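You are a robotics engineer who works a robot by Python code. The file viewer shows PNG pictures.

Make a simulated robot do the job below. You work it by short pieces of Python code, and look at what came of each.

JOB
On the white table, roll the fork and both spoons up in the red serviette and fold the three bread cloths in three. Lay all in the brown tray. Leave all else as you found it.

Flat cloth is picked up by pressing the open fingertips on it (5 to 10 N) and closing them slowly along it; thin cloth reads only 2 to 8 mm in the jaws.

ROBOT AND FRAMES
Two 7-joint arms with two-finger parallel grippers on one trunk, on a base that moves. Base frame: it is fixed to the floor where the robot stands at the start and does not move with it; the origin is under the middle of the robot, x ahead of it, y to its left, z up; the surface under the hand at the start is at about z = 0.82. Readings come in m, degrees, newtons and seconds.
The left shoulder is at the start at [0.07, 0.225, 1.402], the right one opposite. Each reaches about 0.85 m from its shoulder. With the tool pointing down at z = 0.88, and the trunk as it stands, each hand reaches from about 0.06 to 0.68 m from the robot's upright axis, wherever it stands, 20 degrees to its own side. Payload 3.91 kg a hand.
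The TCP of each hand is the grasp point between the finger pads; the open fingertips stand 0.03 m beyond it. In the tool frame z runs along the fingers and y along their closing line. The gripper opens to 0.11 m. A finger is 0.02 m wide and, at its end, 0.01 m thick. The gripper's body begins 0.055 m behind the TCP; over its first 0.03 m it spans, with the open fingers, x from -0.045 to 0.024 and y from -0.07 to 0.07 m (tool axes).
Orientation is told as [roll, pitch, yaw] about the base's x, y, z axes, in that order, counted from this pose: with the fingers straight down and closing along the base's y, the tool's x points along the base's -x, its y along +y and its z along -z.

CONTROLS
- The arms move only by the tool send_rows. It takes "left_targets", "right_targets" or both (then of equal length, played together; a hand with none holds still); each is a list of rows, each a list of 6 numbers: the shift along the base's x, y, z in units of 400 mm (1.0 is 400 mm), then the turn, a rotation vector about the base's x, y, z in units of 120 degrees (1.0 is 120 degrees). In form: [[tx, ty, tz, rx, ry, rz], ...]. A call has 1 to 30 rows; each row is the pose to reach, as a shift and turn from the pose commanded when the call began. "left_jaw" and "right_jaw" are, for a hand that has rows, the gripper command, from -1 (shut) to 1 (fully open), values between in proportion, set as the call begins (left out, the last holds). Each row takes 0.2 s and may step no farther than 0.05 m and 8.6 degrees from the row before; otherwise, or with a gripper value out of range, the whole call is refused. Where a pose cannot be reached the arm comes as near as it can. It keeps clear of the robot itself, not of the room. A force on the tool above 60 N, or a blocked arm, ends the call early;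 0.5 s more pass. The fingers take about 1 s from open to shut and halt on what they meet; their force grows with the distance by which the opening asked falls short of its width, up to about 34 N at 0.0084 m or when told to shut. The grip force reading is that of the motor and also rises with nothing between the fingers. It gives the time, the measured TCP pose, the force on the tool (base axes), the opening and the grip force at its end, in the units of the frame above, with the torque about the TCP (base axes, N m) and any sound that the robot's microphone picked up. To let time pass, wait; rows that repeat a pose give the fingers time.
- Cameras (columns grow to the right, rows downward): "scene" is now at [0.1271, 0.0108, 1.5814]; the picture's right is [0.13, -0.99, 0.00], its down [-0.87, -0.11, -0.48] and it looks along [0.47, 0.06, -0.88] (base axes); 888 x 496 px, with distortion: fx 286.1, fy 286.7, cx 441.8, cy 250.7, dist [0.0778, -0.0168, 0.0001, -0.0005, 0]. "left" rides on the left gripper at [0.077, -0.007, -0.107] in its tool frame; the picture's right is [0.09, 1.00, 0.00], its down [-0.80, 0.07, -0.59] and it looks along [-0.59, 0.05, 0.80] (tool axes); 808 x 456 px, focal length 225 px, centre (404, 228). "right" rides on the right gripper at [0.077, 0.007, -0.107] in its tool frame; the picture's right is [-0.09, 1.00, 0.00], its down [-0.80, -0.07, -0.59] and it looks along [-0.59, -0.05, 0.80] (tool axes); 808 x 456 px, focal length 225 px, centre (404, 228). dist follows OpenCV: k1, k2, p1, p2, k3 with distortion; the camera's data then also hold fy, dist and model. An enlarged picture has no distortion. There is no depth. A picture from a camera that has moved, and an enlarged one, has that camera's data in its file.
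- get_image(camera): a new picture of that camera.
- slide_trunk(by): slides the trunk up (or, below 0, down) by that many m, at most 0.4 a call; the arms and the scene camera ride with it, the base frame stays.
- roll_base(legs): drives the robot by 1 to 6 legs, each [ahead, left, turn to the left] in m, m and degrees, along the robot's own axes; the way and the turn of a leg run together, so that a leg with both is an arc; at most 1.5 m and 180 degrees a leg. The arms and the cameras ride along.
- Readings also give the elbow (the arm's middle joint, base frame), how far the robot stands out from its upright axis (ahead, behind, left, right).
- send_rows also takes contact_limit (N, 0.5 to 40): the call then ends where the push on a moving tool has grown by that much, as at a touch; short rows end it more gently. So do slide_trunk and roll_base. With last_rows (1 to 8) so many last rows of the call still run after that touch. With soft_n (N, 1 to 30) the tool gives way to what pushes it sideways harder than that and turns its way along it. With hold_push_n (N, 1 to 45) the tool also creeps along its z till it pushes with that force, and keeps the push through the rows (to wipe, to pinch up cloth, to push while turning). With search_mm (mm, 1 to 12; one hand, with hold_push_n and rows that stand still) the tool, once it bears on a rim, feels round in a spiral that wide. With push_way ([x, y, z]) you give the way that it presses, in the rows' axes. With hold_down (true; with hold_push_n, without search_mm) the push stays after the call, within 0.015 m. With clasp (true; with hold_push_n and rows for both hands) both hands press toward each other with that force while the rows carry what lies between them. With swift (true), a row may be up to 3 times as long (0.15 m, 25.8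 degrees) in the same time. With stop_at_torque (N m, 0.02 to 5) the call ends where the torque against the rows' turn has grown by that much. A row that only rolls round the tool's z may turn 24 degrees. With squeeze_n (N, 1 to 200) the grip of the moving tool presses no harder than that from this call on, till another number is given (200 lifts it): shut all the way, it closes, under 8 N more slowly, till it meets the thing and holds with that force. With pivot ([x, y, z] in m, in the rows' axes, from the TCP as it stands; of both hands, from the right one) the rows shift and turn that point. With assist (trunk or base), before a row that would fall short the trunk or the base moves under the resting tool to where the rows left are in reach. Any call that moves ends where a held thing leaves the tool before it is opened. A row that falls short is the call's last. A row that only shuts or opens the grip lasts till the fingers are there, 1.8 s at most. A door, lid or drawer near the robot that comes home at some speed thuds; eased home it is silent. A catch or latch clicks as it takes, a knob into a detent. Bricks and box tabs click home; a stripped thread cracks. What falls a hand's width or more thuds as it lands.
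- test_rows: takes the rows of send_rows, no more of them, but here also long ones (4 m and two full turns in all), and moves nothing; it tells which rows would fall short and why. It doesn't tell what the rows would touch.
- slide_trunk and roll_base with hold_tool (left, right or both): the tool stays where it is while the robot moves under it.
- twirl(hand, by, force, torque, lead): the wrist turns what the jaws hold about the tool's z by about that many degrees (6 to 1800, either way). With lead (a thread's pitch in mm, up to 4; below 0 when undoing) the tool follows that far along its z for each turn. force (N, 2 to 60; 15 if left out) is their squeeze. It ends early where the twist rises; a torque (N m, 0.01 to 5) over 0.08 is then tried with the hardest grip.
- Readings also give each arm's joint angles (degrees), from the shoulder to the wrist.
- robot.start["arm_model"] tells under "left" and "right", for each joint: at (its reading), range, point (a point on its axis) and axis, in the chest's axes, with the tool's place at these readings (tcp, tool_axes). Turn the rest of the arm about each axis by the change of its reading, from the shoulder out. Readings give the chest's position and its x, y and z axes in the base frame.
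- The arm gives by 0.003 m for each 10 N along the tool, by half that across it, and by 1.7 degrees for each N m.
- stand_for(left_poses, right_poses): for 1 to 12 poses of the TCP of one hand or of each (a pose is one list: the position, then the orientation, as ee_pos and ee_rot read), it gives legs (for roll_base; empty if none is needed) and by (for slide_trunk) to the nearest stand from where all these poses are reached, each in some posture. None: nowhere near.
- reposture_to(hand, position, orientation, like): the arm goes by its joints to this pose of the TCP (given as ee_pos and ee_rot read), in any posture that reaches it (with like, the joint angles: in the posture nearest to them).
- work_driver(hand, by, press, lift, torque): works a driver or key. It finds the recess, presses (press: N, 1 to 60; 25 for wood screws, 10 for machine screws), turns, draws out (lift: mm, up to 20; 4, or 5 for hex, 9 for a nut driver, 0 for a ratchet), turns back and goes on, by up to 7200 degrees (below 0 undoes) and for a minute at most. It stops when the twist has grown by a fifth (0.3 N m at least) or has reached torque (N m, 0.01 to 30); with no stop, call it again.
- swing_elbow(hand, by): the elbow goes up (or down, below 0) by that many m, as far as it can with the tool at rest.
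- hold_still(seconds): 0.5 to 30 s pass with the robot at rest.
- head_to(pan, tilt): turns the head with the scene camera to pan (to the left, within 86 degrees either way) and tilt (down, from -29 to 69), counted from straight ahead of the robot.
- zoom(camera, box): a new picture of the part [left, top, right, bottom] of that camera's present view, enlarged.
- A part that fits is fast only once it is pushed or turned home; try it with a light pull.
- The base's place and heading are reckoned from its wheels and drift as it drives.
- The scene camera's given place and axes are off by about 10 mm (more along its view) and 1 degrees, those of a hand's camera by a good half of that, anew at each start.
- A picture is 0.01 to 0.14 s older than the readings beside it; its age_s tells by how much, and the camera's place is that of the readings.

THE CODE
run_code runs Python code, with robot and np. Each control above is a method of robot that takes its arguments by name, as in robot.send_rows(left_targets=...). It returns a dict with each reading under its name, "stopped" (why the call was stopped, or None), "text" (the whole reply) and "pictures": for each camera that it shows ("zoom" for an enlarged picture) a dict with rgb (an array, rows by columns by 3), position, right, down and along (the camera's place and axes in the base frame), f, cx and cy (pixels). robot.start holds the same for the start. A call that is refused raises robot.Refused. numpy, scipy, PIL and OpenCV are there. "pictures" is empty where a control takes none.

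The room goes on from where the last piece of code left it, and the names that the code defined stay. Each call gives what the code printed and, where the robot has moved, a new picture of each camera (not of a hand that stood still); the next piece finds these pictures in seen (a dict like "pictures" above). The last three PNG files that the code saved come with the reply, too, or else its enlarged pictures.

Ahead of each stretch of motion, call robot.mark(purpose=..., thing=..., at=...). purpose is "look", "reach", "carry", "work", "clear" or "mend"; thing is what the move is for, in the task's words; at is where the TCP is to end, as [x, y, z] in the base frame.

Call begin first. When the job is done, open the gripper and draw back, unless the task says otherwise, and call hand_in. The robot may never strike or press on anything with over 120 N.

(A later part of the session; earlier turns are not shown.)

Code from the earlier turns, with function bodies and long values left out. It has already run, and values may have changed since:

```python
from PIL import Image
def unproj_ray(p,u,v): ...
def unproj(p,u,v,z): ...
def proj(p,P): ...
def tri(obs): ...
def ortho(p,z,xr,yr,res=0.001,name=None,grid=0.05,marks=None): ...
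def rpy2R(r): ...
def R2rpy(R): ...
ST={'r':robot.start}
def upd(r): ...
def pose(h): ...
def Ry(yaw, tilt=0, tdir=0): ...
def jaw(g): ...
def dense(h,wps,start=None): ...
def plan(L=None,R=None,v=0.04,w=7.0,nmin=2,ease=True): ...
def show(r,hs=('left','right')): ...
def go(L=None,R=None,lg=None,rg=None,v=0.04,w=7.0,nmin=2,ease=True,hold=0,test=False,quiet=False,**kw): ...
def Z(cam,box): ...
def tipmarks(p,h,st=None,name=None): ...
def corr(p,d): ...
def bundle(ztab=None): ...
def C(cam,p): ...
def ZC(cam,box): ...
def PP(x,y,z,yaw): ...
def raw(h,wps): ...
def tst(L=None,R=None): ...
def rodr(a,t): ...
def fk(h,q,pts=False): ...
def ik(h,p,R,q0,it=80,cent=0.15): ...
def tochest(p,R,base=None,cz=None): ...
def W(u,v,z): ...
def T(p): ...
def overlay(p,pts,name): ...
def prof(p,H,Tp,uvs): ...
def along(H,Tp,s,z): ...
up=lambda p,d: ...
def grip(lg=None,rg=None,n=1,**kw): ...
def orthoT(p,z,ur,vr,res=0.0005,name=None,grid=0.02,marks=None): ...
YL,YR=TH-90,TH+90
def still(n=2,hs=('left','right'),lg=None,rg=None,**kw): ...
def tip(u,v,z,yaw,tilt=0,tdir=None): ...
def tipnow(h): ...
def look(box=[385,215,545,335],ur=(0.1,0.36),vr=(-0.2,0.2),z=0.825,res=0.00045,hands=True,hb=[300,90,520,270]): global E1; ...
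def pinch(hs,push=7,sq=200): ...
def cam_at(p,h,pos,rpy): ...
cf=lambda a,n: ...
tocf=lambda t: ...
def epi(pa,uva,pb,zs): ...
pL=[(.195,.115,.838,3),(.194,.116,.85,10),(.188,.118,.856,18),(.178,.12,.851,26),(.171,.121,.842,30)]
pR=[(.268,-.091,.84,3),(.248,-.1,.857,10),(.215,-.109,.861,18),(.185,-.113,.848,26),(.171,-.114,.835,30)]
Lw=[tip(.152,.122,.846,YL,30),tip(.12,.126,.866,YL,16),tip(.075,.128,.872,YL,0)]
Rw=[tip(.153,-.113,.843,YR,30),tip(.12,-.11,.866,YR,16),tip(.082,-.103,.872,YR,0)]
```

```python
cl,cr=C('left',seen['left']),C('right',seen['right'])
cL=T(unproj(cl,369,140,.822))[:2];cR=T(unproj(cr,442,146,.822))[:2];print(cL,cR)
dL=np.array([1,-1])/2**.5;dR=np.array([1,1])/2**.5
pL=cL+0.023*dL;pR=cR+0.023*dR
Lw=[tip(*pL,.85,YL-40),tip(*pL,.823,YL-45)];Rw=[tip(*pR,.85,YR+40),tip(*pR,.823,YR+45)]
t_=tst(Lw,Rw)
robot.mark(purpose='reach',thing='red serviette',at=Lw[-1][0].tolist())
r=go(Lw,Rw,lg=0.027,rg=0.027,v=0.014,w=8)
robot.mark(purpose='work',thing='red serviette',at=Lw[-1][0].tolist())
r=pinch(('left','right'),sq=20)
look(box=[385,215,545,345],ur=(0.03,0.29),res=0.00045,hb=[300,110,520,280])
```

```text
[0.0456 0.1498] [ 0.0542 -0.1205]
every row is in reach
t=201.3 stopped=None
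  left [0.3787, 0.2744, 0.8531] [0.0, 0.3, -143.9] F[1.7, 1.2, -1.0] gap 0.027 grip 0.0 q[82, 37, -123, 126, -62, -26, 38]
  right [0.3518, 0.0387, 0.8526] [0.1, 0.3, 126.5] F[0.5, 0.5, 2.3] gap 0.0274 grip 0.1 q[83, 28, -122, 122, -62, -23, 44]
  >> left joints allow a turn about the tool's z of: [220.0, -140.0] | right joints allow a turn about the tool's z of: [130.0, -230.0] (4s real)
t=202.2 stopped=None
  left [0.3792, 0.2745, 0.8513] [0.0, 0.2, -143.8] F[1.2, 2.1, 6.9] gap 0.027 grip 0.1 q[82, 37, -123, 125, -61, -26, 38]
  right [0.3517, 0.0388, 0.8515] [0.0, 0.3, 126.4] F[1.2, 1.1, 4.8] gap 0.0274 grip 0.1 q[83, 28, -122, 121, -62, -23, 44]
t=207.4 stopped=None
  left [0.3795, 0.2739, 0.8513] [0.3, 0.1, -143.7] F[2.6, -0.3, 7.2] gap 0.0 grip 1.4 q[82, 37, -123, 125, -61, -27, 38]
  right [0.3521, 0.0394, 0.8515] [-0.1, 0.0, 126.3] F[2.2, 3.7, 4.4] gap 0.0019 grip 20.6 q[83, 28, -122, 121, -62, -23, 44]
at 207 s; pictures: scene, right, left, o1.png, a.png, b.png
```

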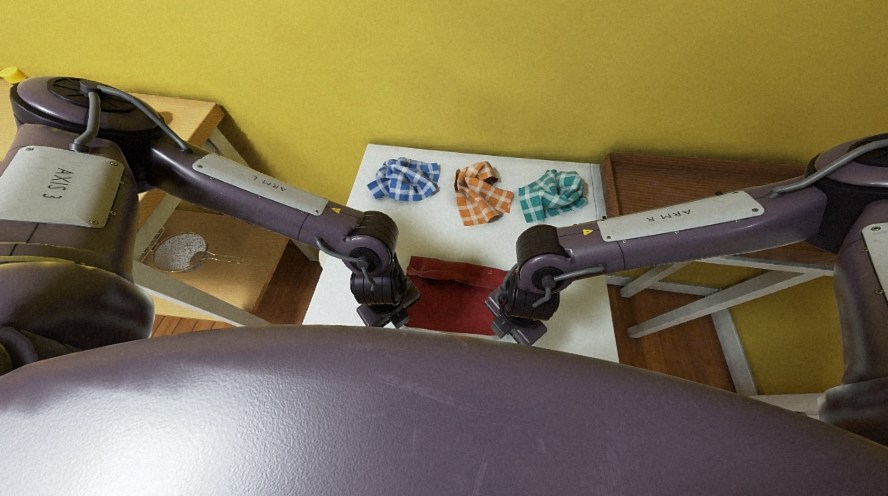

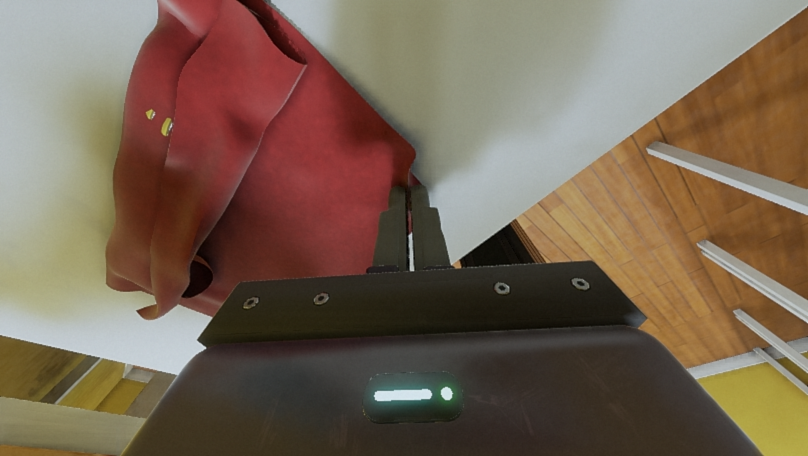

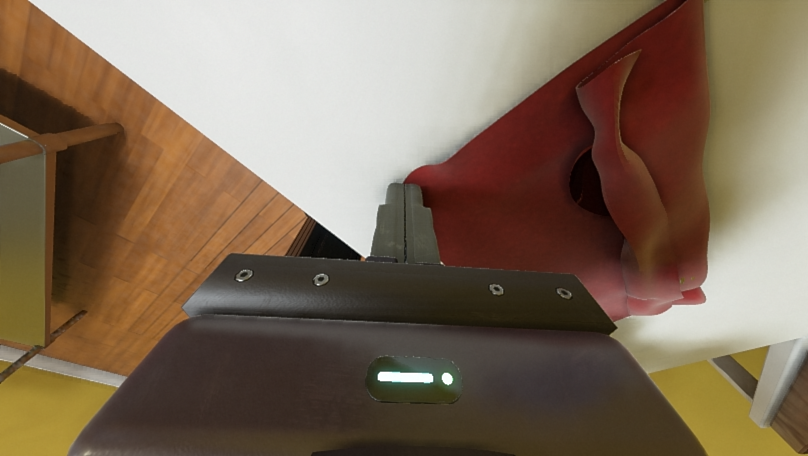

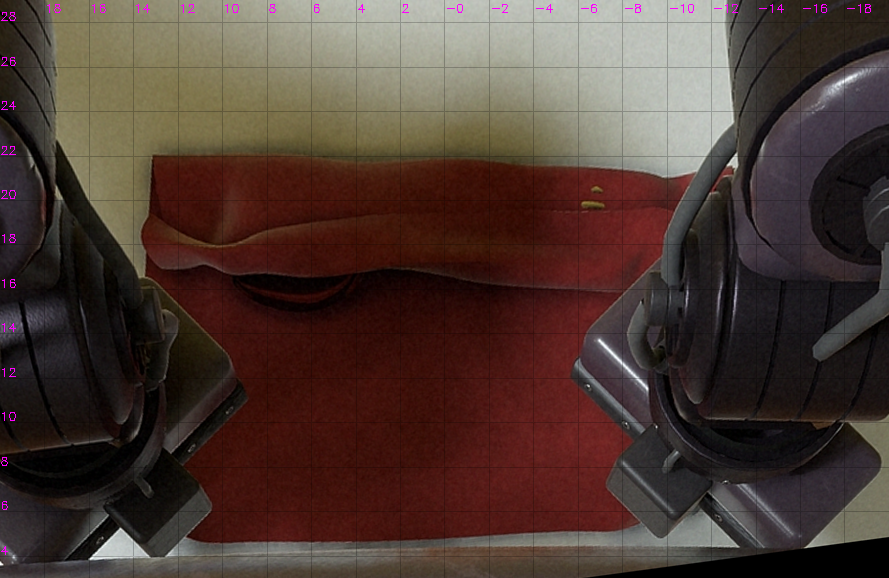

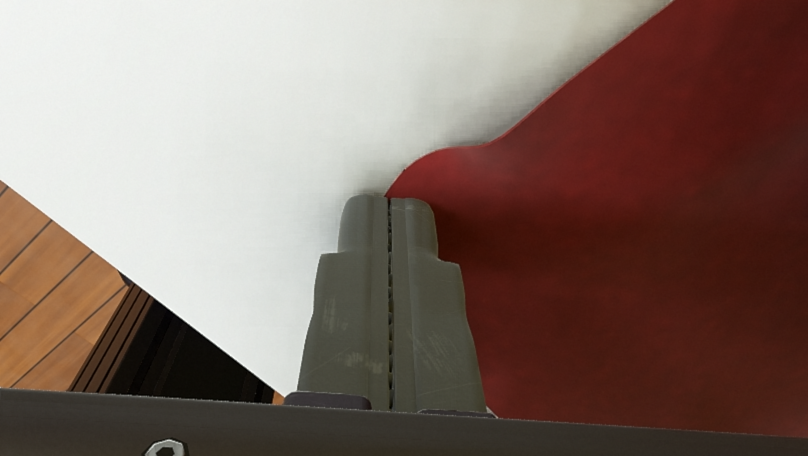

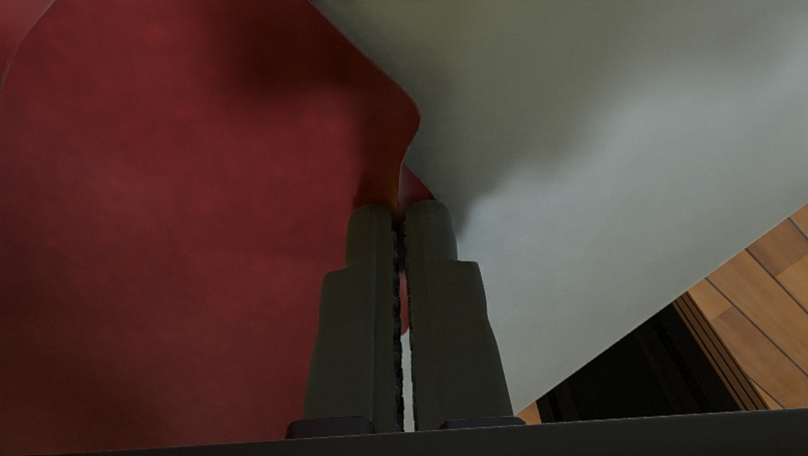

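```python
robot.mark(purpose='mend',thing='red serviette',at=tip(.07,.128,.85,YL-20)[0].tolist())
r=go(L=[tip(*pL,.84,YL-42),tip(.07,.128,.853,YL-20)],v=0.012,w=8)
r=grip(lg=0.036)
a_=ZC('left',[310,110,510,260])
orthoT(a_,0.823,(0.02,0.12),(0.08,0.18),res=0.0002,grid=0.01,name='c.png');Image.fromarray(a_['rgb']).save('a.png')
```

```text
t=208.9 stopped=None
  left [0.3864, 0.2686, 0.8805] [-0.5, 0.0, -118.7] F[1.2, 1.5, 0.6] gap 0.0 grip 0.0 q[83, 38, -117, 127, -68, -22, 66]
  >> left joints allow a turn about the tool's z of: [250.0, -110.0] (12s real)
t=209.9 stopped=None
  left [0.3864, 0.2689, 0.8801] [-0.6, 0.0, -118.6] F[1.4, 1.6, 0.2] gap 0.0361 grip 0.0 q[83, 39, -117, 127, -68, -22, 66]
at 210 s; pictures: scene, left, c.png, a.png
```

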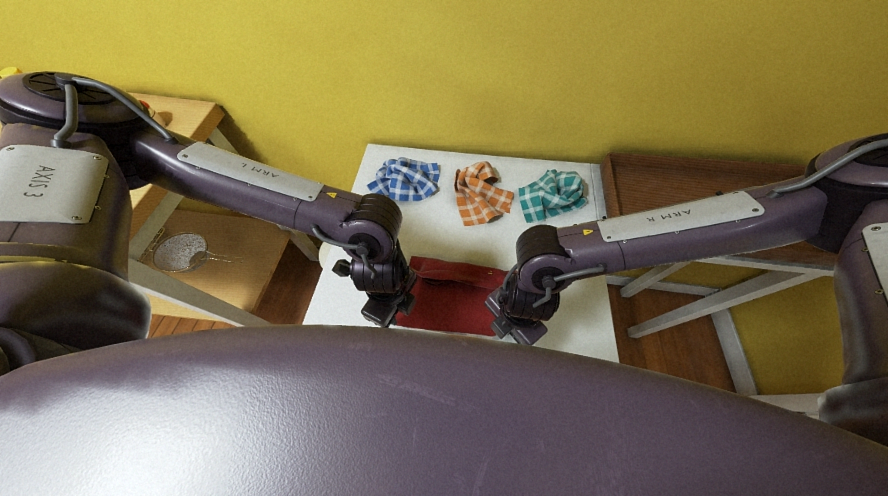

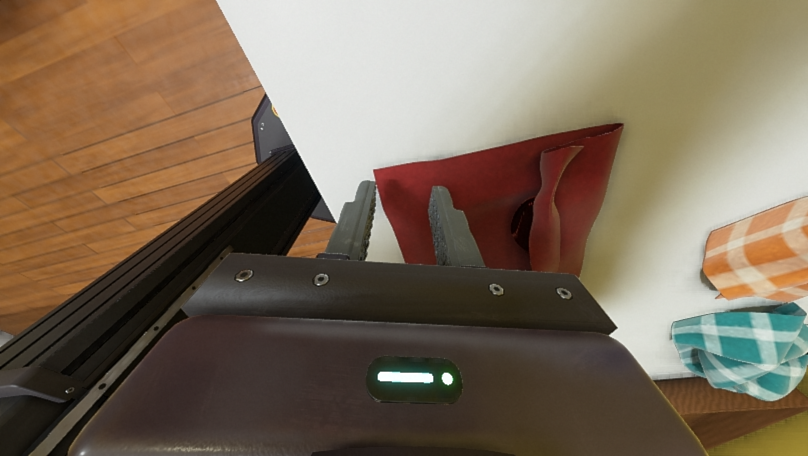

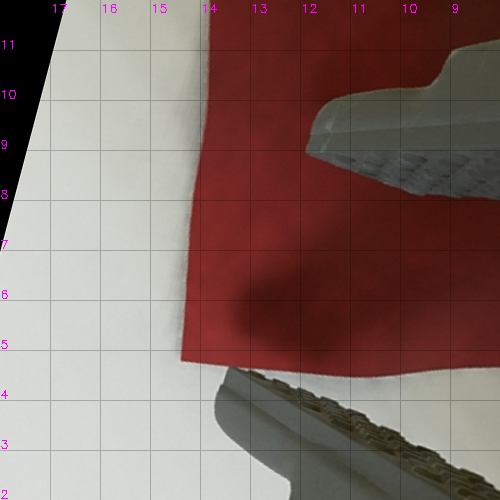

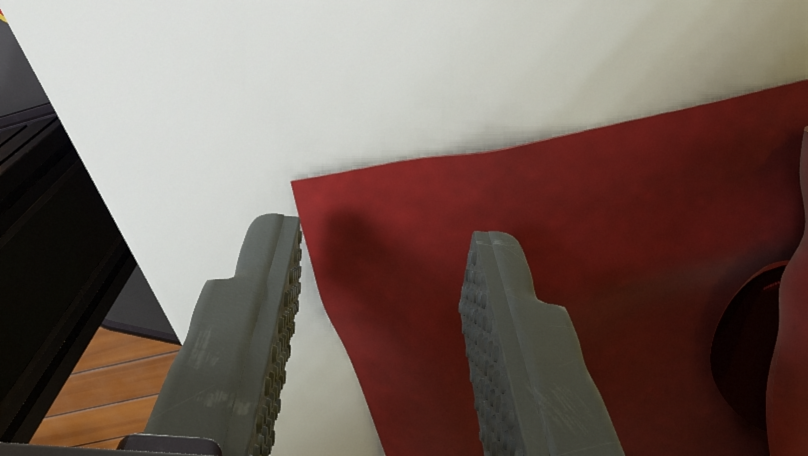

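```python
r=go(L=[tip(.072,.124,.823,YL-8)],v=0.009,nmin=4)
r=pinch(('left',),sq=20)
a_=ZC('left',[310,110,510,260])
```

```text
t=211.2 stopped=None
  left [0.3887, 0.2634, 0.853] [0.0, 0.2, -106.8] F[2.8, 1.4, 0.3] gap 0.0361 grip 0.1 q[79, 37, -118, 123, -65, -26, 75]
  >> left joints allow a turn about the tool's z of: [260.0, -100.0] (8s real)
t=212.0 stopped=None
  left [0.3884, 0.2633, 0.8514] [0.0, 0.2, -106.8] F[3.8, 4.2, 7.4] gap 0.0361 grip 0.0 q[79, 36, -118, 123, -65, -26, 74]
t=214.3 stopped=None
  left [0.3878, 0.263, 0.8514] [0.3, 0.1, -106.9] F[2.6, 1.4, 6.6] gap 0.0023 grip 21.1 q[79, 37, -118, 123, -64, -26, 74]
at 214 s; pictures: scene, left, 330_zoom.png
```

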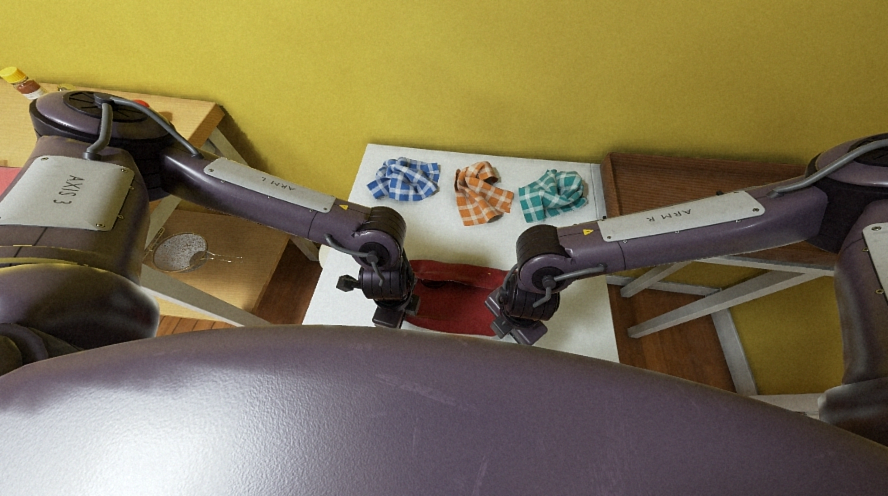

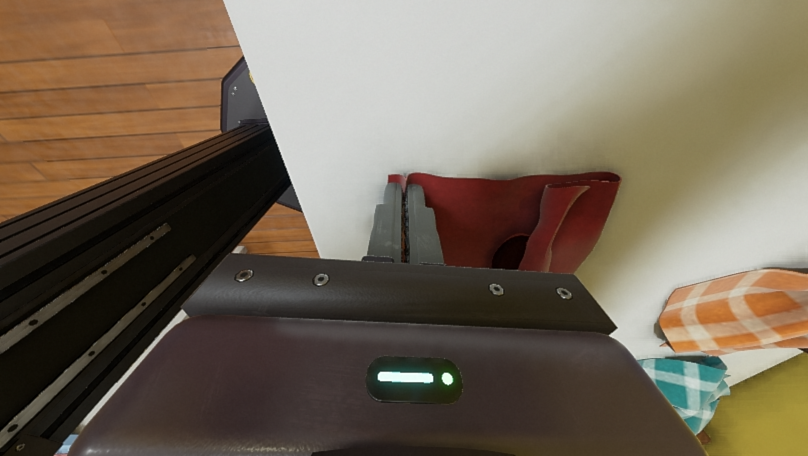

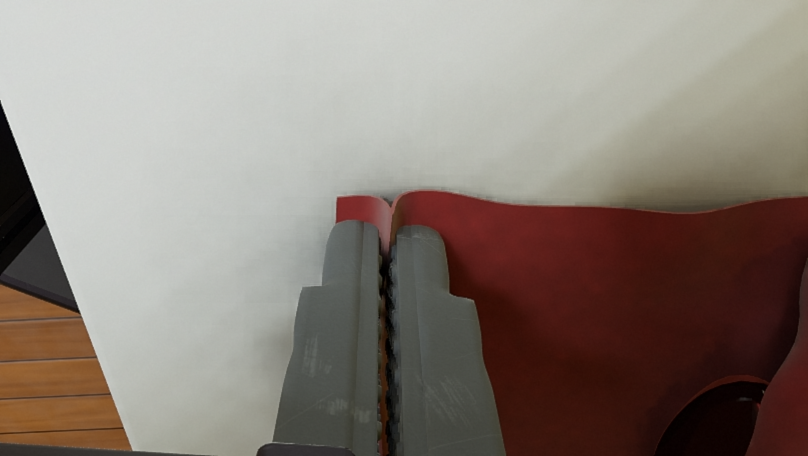

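```python
pL=[(0.08,.123,0.848,-8,0),(0.11,.12,0.885,-6,-7),(0.158,.117,0.9,-4,-15),(0.21,.114,0.88,-2,-24),(0.243,.112,0.843,0,-30)]
pR=[(0.078,-.104,0.85,45,0),(0.11,-.106,0.89,38,-7),(0.163,-.109,0.905,28,-15),(0.22,-.113,0.882,18,-24),(0.256,-.116,0.84,10,-30)]
Lw=[tip(u,v,z,YL+y,t) for u,v,z,y,t in pL];Rw=[tip(u,v,z,YR+y,t) for u,v,z,y,t in pR]
tst(Lw,Rw)
robot.mark(purpose='work',thing='red serviette',at=Lw[-1][0].tolist())
r=go(Lw,Rw,v=0.022,w=6)
look(box=[395,225,535,320],ur=(0.12,0.31),vr=(-0.17,0.17),res=0.00038,hb=[290,90,530,270])
```

```text
every row is in reach
t=217.6 stopped=None
  left [0.5712, 0.2224, 0.8672] [-29.7, -0.2, -98.8] F[2.7, -0.1, 1.9] gap 0.0023 grip 20.6 q[86, 4, -130, 54, -75, 43, 46]
  right [0.5493, -0.0038, 0.8643] [29.6, -4.9, 90.2] F[-0.4, 4.2, 2.6] gap 0.0019 grip 20.6 q[84, 0, -133, 45, -77, 46, 31]
  >> left joints allow a turn about the tool's z of: [230.0, -130.0] | right joints allow a turn about the tool's z of: [140.0, -220.0] (31s real)
at 218 s; pictures: scene, right, left, o1.png, a.png, b.png
```

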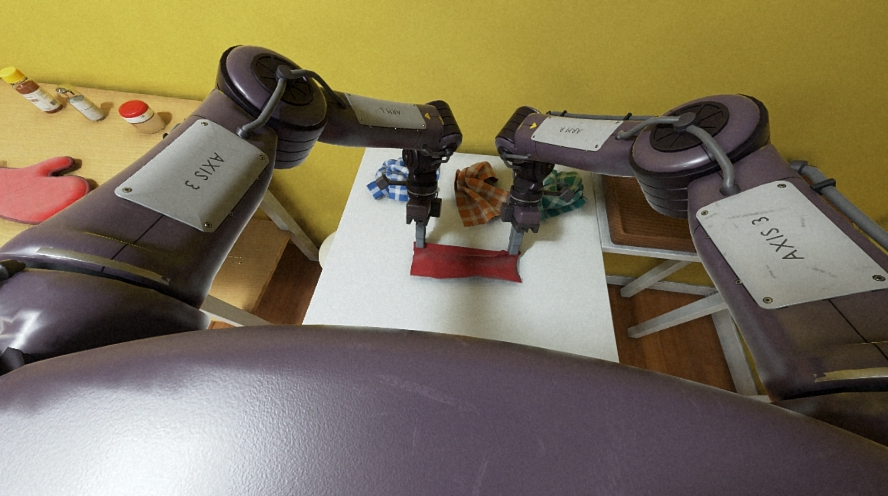

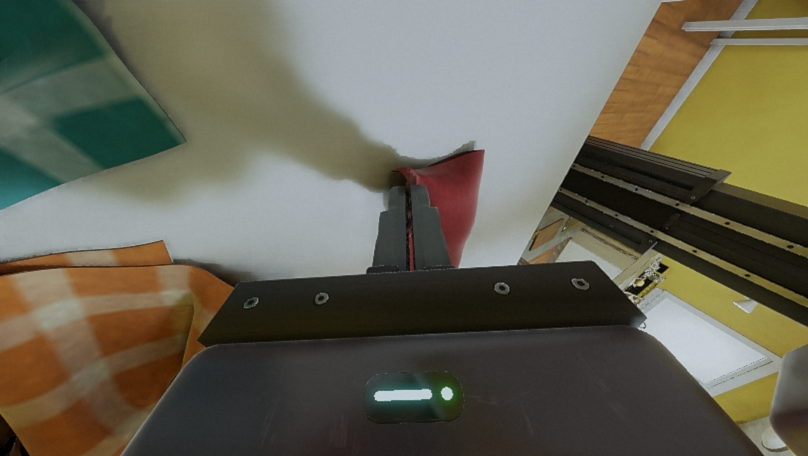

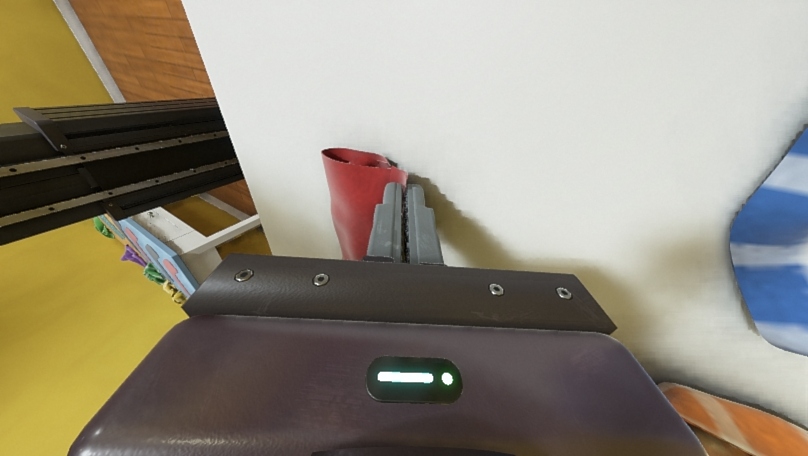

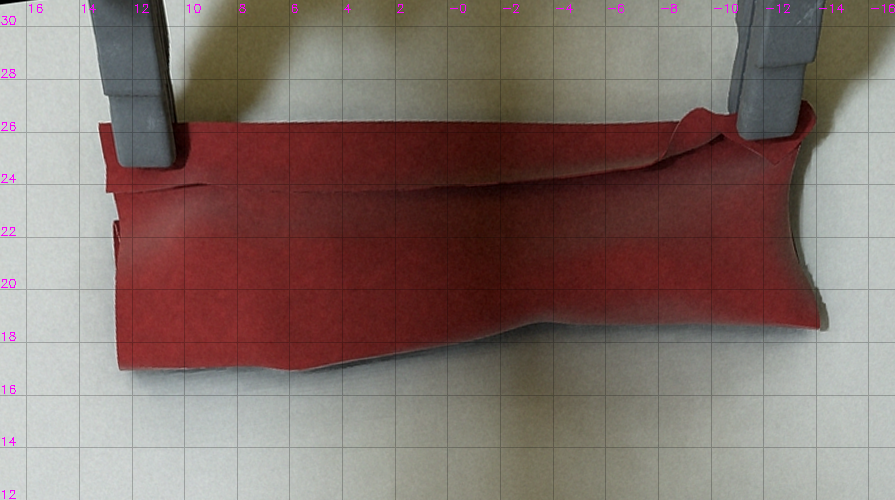

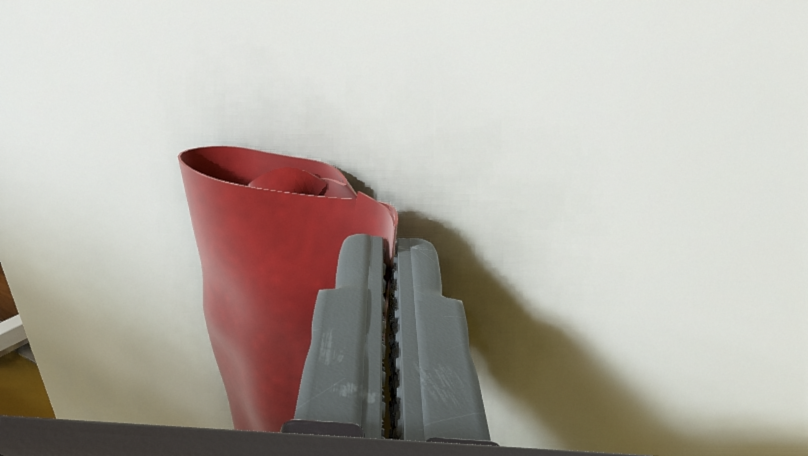

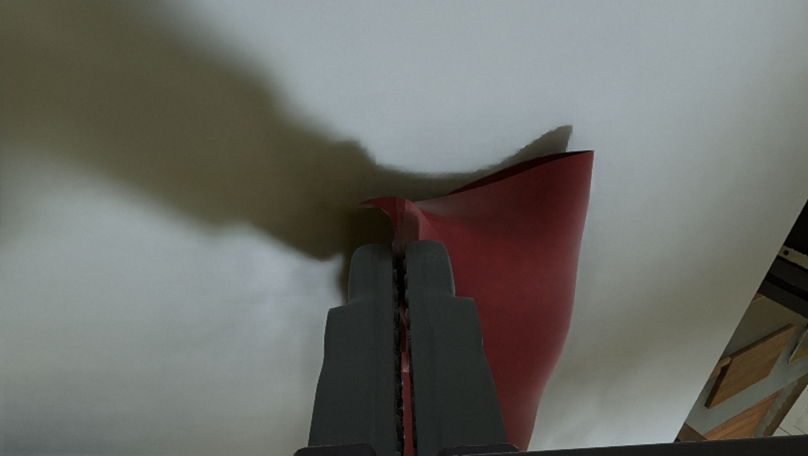

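```python
r=go([tip(.259,.113,.839,YL,-28)],[tip(.258,-.116,.837,YR+8,-28)],v=0.006,nmin=3)
robot.mark(purpose='clear',thing='red serviette',at=W(.21,.12,.91).tolist())
r=grip(0.028,0.028)
Lw=[tip(.276,.114,.846,YL,-24),tip(.27,.118,.872,YL,-14),tip(.215,.122,.885,YL,0)];Rw=[tip(.275,-.117,.844,YR+6,-24),tip(.27,-.12,.872,YR+3,-14),tip(.215,-.125,.885,YR,0)]
tst(Lw,Rw)
r=go(Lw,Rw,v=0.025,w=7)
look(box=[395,225,535,320],ur=(0.12,0.31),vr=(-0.17,0.17),res=0.00038,hb=[320,90,520,230])
```

```text
t=219.1 stopped=None
  left [0.5857, 0.2216, 0.8656] [-28.2, 0.2, -98.8] F[1.0, -0.5, -1.1] gap 0.0023 grip 20.8 q[86, 2, -132, 50, -74, 44, 45]
  right [0.5496, -0.0037, 0.863] [27.9, -3.9, 88.4] F[1.0, 4.5, 0.5] gap 0.0019 grip 20.6 q[84, 2, -129, 48, -76, 42, 35]
  >> left joints allow a turn about the tool's z of: [230.0, -130.0] | right joints allow a turn about the tool's z of: [140.0, -220.0] (10s real)
t=220.7 stopped=None
  left [0.5838, 0.2224, 0.8656] [-28.2, 0.2, -98.8] F[1.8, 0.2, 0.0] gap 0.0281 grip 0.1 q[86, 3, -131, 51, -74, 43, 45]
  right [0.5475, -0.0054, 0.8632] [27.9, -3.4, 88.4] F[1.0, 0.1, 0.3] gap 0.0281 grip 0.0 q[85, 3, -129, 49, -76, 41, 36]
every row is in reach
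t=223.0 stopped=None
  left [0.5286, 0.2412, 0.9152] [-0.3, -0.2, -98.7] F[0.8, 0.5, 2.6] gap 0.0281 grip 0.1 q[96, 32, -119, 106, -64, -2, 73]
  right [0.4913, -0.0045, 0.9152] [-0.2, -0.2, 81.2] F[0.2, -0.9, 2.1] gap 0.0281 grip 0.0 q[94, 32, -116, 106, -66, -3, 73]
  >> left joints allow a turn about the tool's z of: [250.0, -100.0] | right joints allow a turn about the tool's z of: [100.0, -260.0] (8s real)
at 223 s; pictures: scene, right, left, o1.png, a.png, b.png
```

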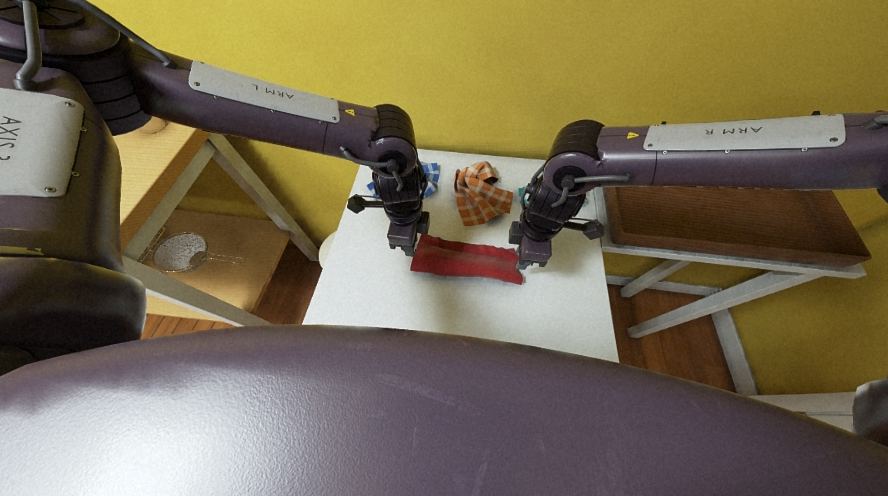

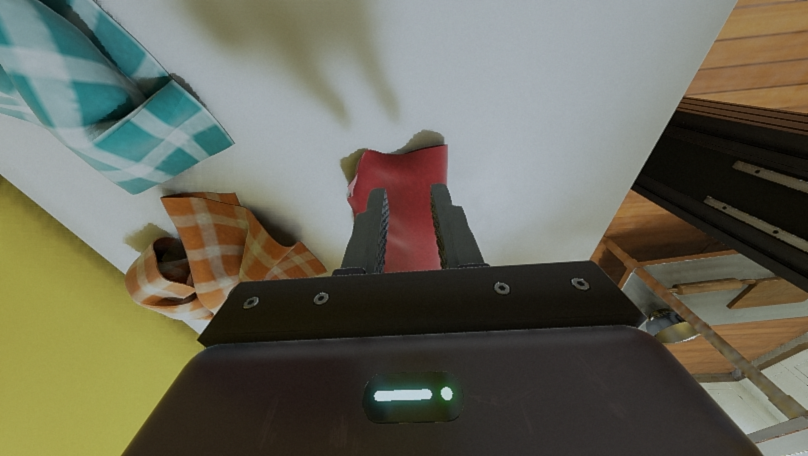

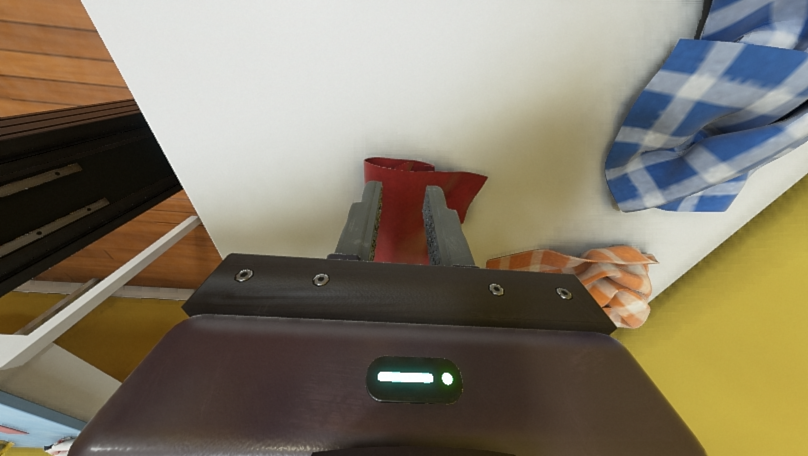

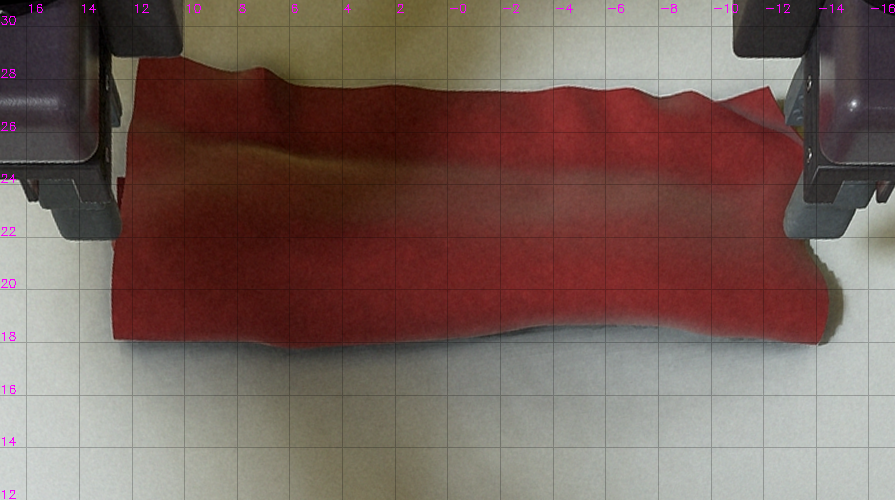

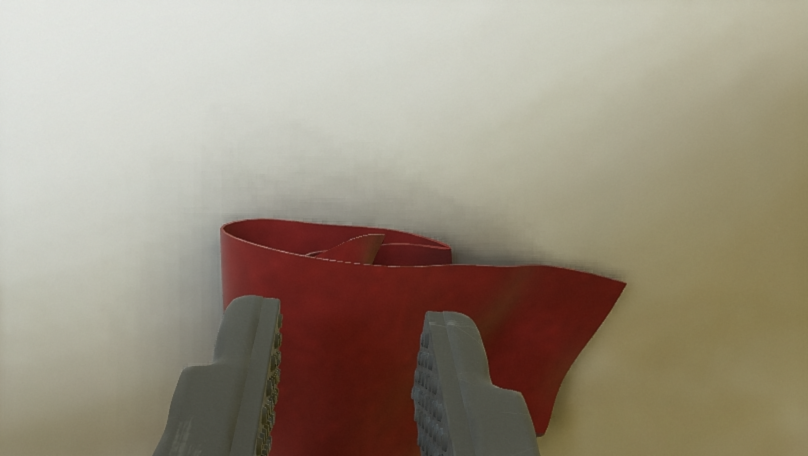

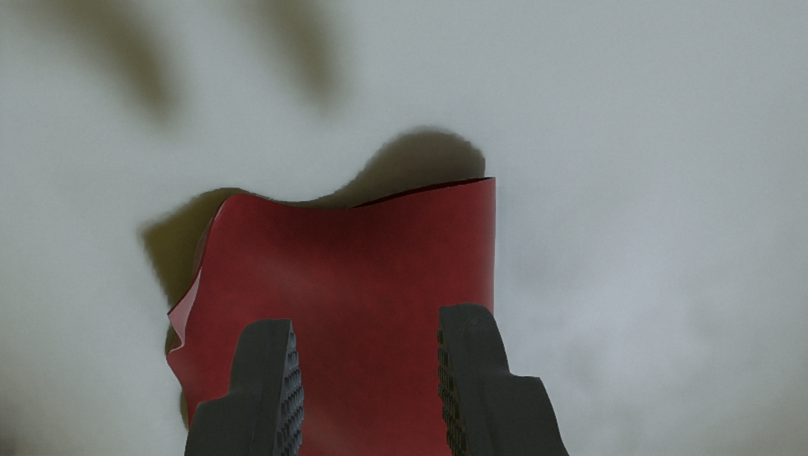

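```python
Lw=[tip(.212,.119,.862,YL),tip(.211,.1175,.845,YL),tip(.211,.1175,.8222,YL)];Rw=[tip(.21,-.122,.862,YR),tip(.208,-.121,.845,YR),tip(.208,-.121,.8222,YR)]
robot.mark(purpose='reach',thing='rolled serviette',at=Lw[-1][0].tolist())
r=go(Lw,Rw,lg=0.074,rg=0.064,v=0.013,squeeze_n=200)
robot.mark(purpose='work',thing='rolled serviette',at=Lw[-1][0].tolist())
r=still(2,lg=0,rg=0,hold_push_n=5,squeeze_n=30)
look(box=[395,225,535,320],ur=(0.14,0.3),vr=(-0.17,0.17),res=0.00038,hb=[340,150,470,270])
```

```text
t=225.5 stopped=None
  left [0.5253, 0.2355, 0.8524] [0.0, 0.1, -98.7] F[1.2, 2.5, 1.2] gap 0.0741 grip 0.0 q[89, 27, -123, 99, -57, -6, 71]
  right [0.4849, 0.0014, 0.8529] [0.0, -0.1, 81.2] F[0.2, -0.2, -0.7] gap 0.0638 grip 0.1 q[87, 28, -120, 100, -59, -8, 70]
  >> left joints allow a turn about the tool's z of: [250.0, -110.0] | right joints allow a turn about the tool's z of: [110.0, -250.0] (12s real)
t=228.6 stopped=None
  left [0.5252, 0.2351, 0.8525] [0.5, 0.2, -98.7] F[-0.3, 1.6, 5.7] gap 0.0038 grip 33.9 q[89, 27, -123, 99, -57, -7, 71]
  right [0.4847, 0.0012, 0.8518] [-0.2, -0.2, 81.1] F[-0.1, 0.1, 6.6] gap 0.0046 grip 34.0 q[87, 28, -120, 100, -59, -8, 70]
at 229 s; pictures: scene, right, left, o1.png, a.png, b.png
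```

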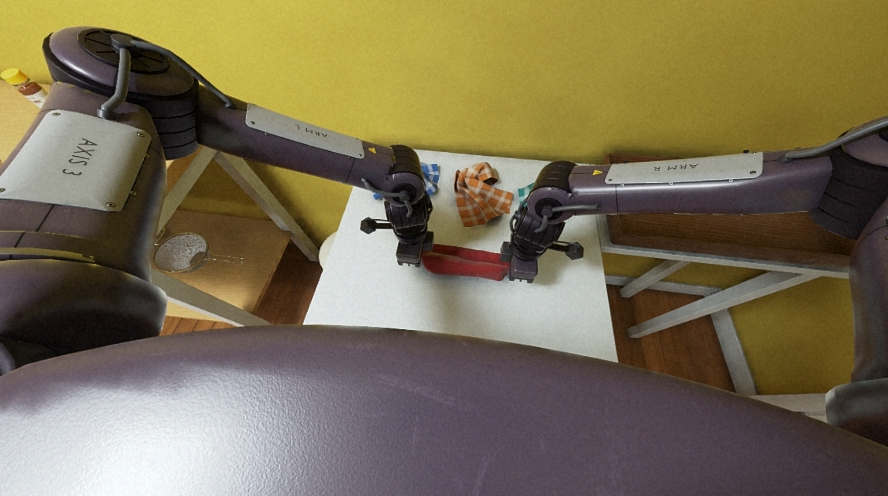

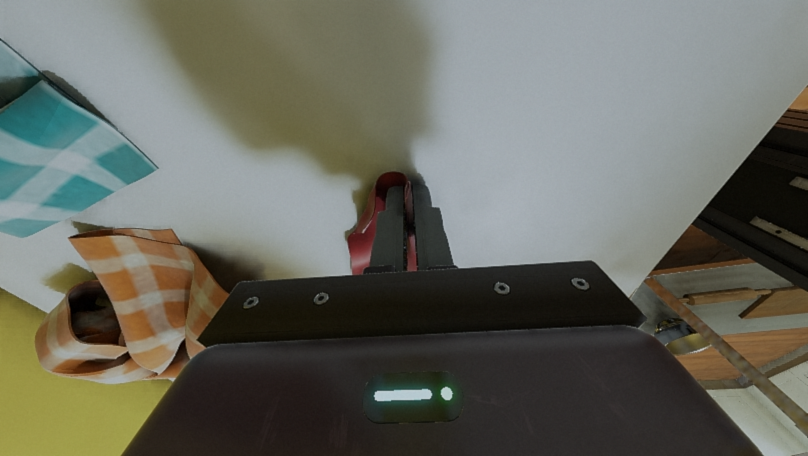

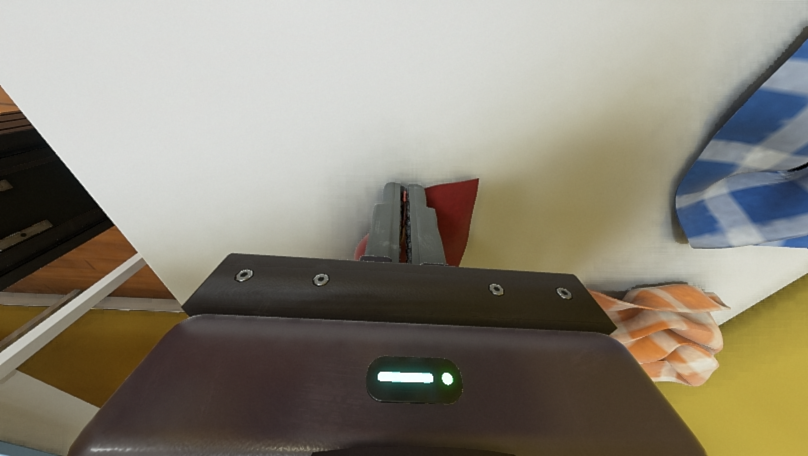

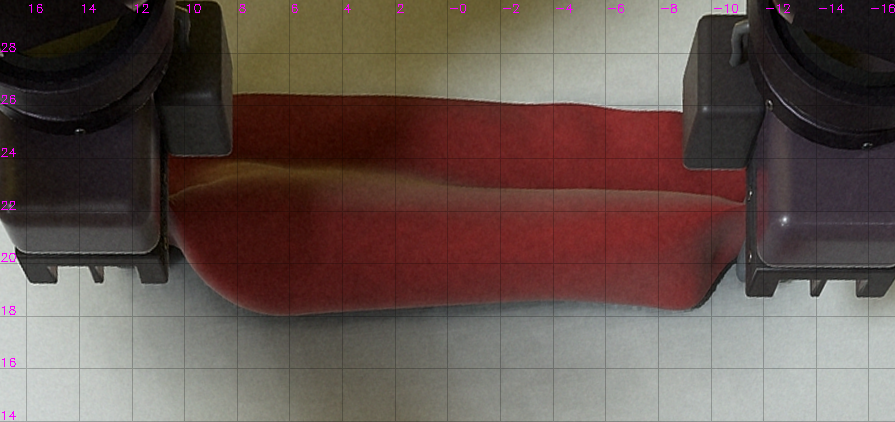

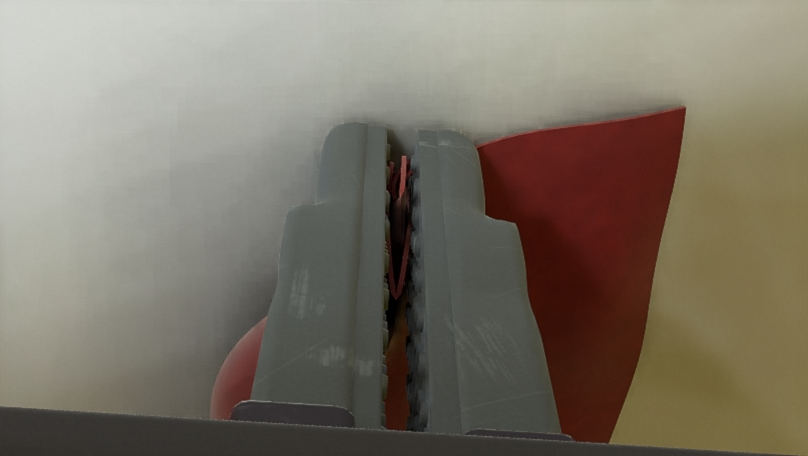

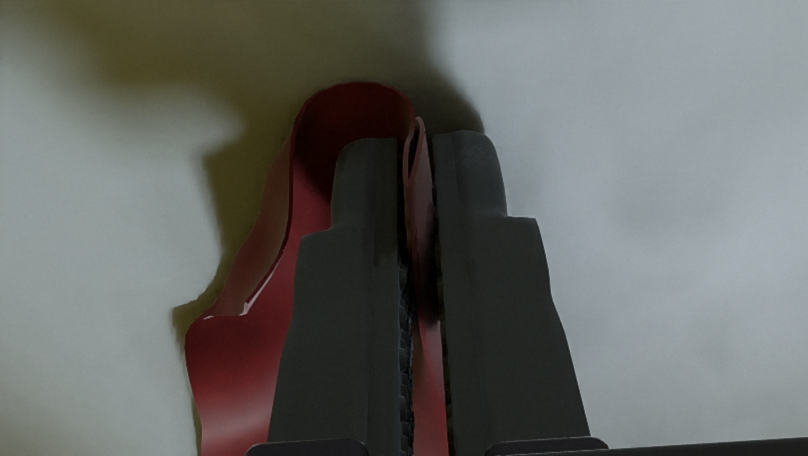

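```python
import inspect
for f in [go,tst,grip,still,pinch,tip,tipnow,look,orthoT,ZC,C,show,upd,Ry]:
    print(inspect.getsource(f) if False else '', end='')
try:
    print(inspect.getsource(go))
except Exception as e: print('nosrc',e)
print(tipnow('left'),tipnow('right'))
show(ST['r'])
import dis
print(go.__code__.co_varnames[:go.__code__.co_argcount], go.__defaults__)
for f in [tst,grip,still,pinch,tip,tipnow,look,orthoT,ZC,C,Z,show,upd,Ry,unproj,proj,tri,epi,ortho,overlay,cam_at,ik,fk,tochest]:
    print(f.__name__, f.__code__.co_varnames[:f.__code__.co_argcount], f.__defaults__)
```

```text
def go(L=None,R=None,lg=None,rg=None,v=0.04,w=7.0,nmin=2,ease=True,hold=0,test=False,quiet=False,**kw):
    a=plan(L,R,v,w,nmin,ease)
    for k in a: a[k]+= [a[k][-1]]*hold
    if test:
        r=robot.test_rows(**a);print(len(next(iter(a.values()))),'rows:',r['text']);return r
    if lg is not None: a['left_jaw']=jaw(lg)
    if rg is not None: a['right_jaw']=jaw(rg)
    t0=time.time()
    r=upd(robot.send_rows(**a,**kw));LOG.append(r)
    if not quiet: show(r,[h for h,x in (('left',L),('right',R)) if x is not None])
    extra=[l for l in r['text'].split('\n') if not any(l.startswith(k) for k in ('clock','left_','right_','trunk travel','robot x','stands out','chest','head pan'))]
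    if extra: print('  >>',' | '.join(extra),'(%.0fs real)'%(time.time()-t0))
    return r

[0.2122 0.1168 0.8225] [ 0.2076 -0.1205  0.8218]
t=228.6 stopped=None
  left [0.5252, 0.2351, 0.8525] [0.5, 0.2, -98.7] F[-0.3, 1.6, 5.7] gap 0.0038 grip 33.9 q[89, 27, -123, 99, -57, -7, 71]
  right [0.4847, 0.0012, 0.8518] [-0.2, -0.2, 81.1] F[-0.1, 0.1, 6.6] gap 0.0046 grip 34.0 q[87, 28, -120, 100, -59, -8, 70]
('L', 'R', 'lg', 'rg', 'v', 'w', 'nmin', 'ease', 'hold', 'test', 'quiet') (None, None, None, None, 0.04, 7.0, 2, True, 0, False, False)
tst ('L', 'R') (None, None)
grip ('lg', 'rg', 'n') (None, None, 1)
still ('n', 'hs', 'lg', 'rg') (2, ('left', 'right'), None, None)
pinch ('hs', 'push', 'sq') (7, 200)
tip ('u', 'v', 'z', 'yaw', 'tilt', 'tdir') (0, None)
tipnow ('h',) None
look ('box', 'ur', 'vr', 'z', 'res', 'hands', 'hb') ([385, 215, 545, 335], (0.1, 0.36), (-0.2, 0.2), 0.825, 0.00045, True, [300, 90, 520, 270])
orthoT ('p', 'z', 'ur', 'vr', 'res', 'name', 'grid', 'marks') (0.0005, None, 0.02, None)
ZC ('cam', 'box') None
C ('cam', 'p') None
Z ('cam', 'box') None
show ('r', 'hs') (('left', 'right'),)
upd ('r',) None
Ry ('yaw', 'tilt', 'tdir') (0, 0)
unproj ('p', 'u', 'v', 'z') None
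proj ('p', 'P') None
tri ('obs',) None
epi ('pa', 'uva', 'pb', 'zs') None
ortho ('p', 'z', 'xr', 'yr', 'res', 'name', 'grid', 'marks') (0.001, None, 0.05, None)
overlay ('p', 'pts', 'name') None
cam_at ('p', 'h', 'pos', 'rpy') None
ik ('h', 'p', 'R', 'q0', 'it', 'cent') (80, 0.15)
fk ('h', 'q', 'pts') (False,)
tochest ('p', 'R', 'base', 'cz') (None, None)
at 229 s; pictures: none, as the robot has not moved
```

```python
look()
```

```text
at 229 s; pictures: o1.png, a.png, b.png
```

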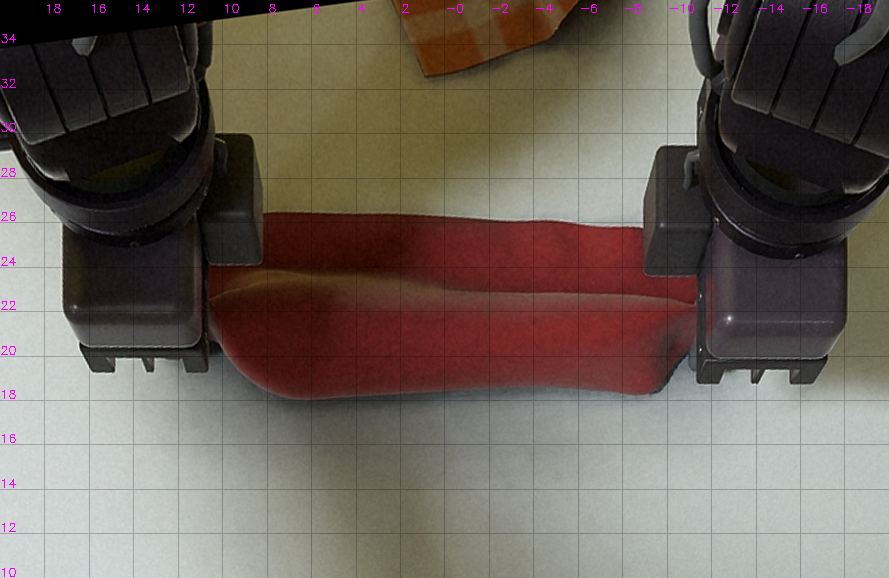

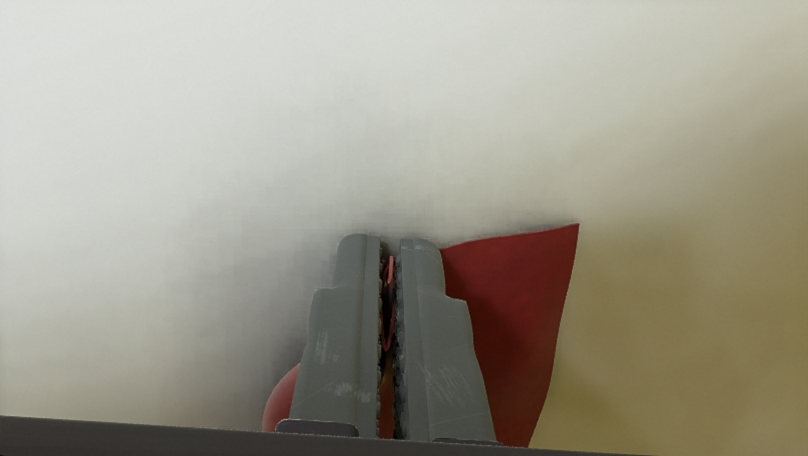

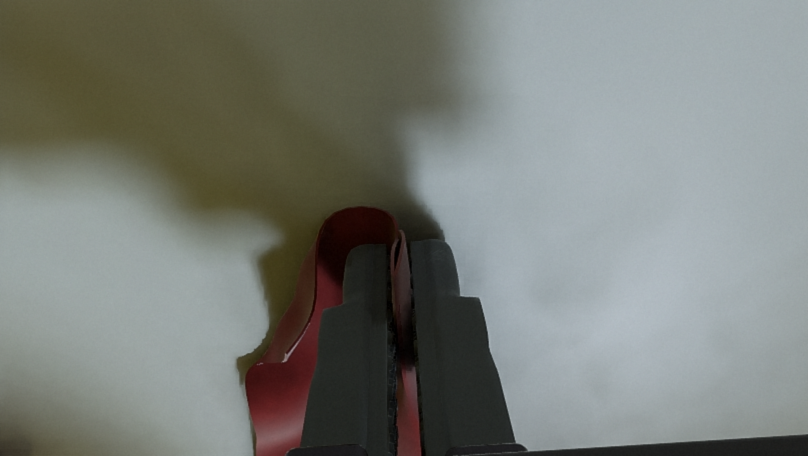

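```python
robot.mark(purpose='work',thing='red serviette with fork and spoons',at=list(W(0.205,0.0,0.915)))
r=go([tip(0.208,0.116,0.845,YL),tip(0.200,0.115,0.888,YL,4)],[tip(0.205,-0.1195,0.845,YR),tip(0.200,-0.1185,0.888,YR,4)],v=0.013)
look(box=[370,200,560,350],z=0.88)
```

```text
t=230.7 stopped=None
  left [0.5114, 0.2361, 0.9164] [3.7, 0.2, -98.8] F[2.6, 0.9, -0.2] gap 0.0038 grip 34.3 q[96, 32, -119, 112, -64, -8, 77]
  right [0.4765, 0.0048, 0.9172] [-3.4, -0.1, 81.6] F[1.3, 1.9, -0.3] gap 0.0042 grip 34.4 q[94, 32, -116, 111, -66, -9, 76]
  >> left joints allow a turn about the tool's z of: [260.0, -100.0] | right joints allow a turn about the tool's z of: [100.0, -260.0] (21s real)
at 231 s; pictures: scene, right, left, o1.png, a.png, b.png
```

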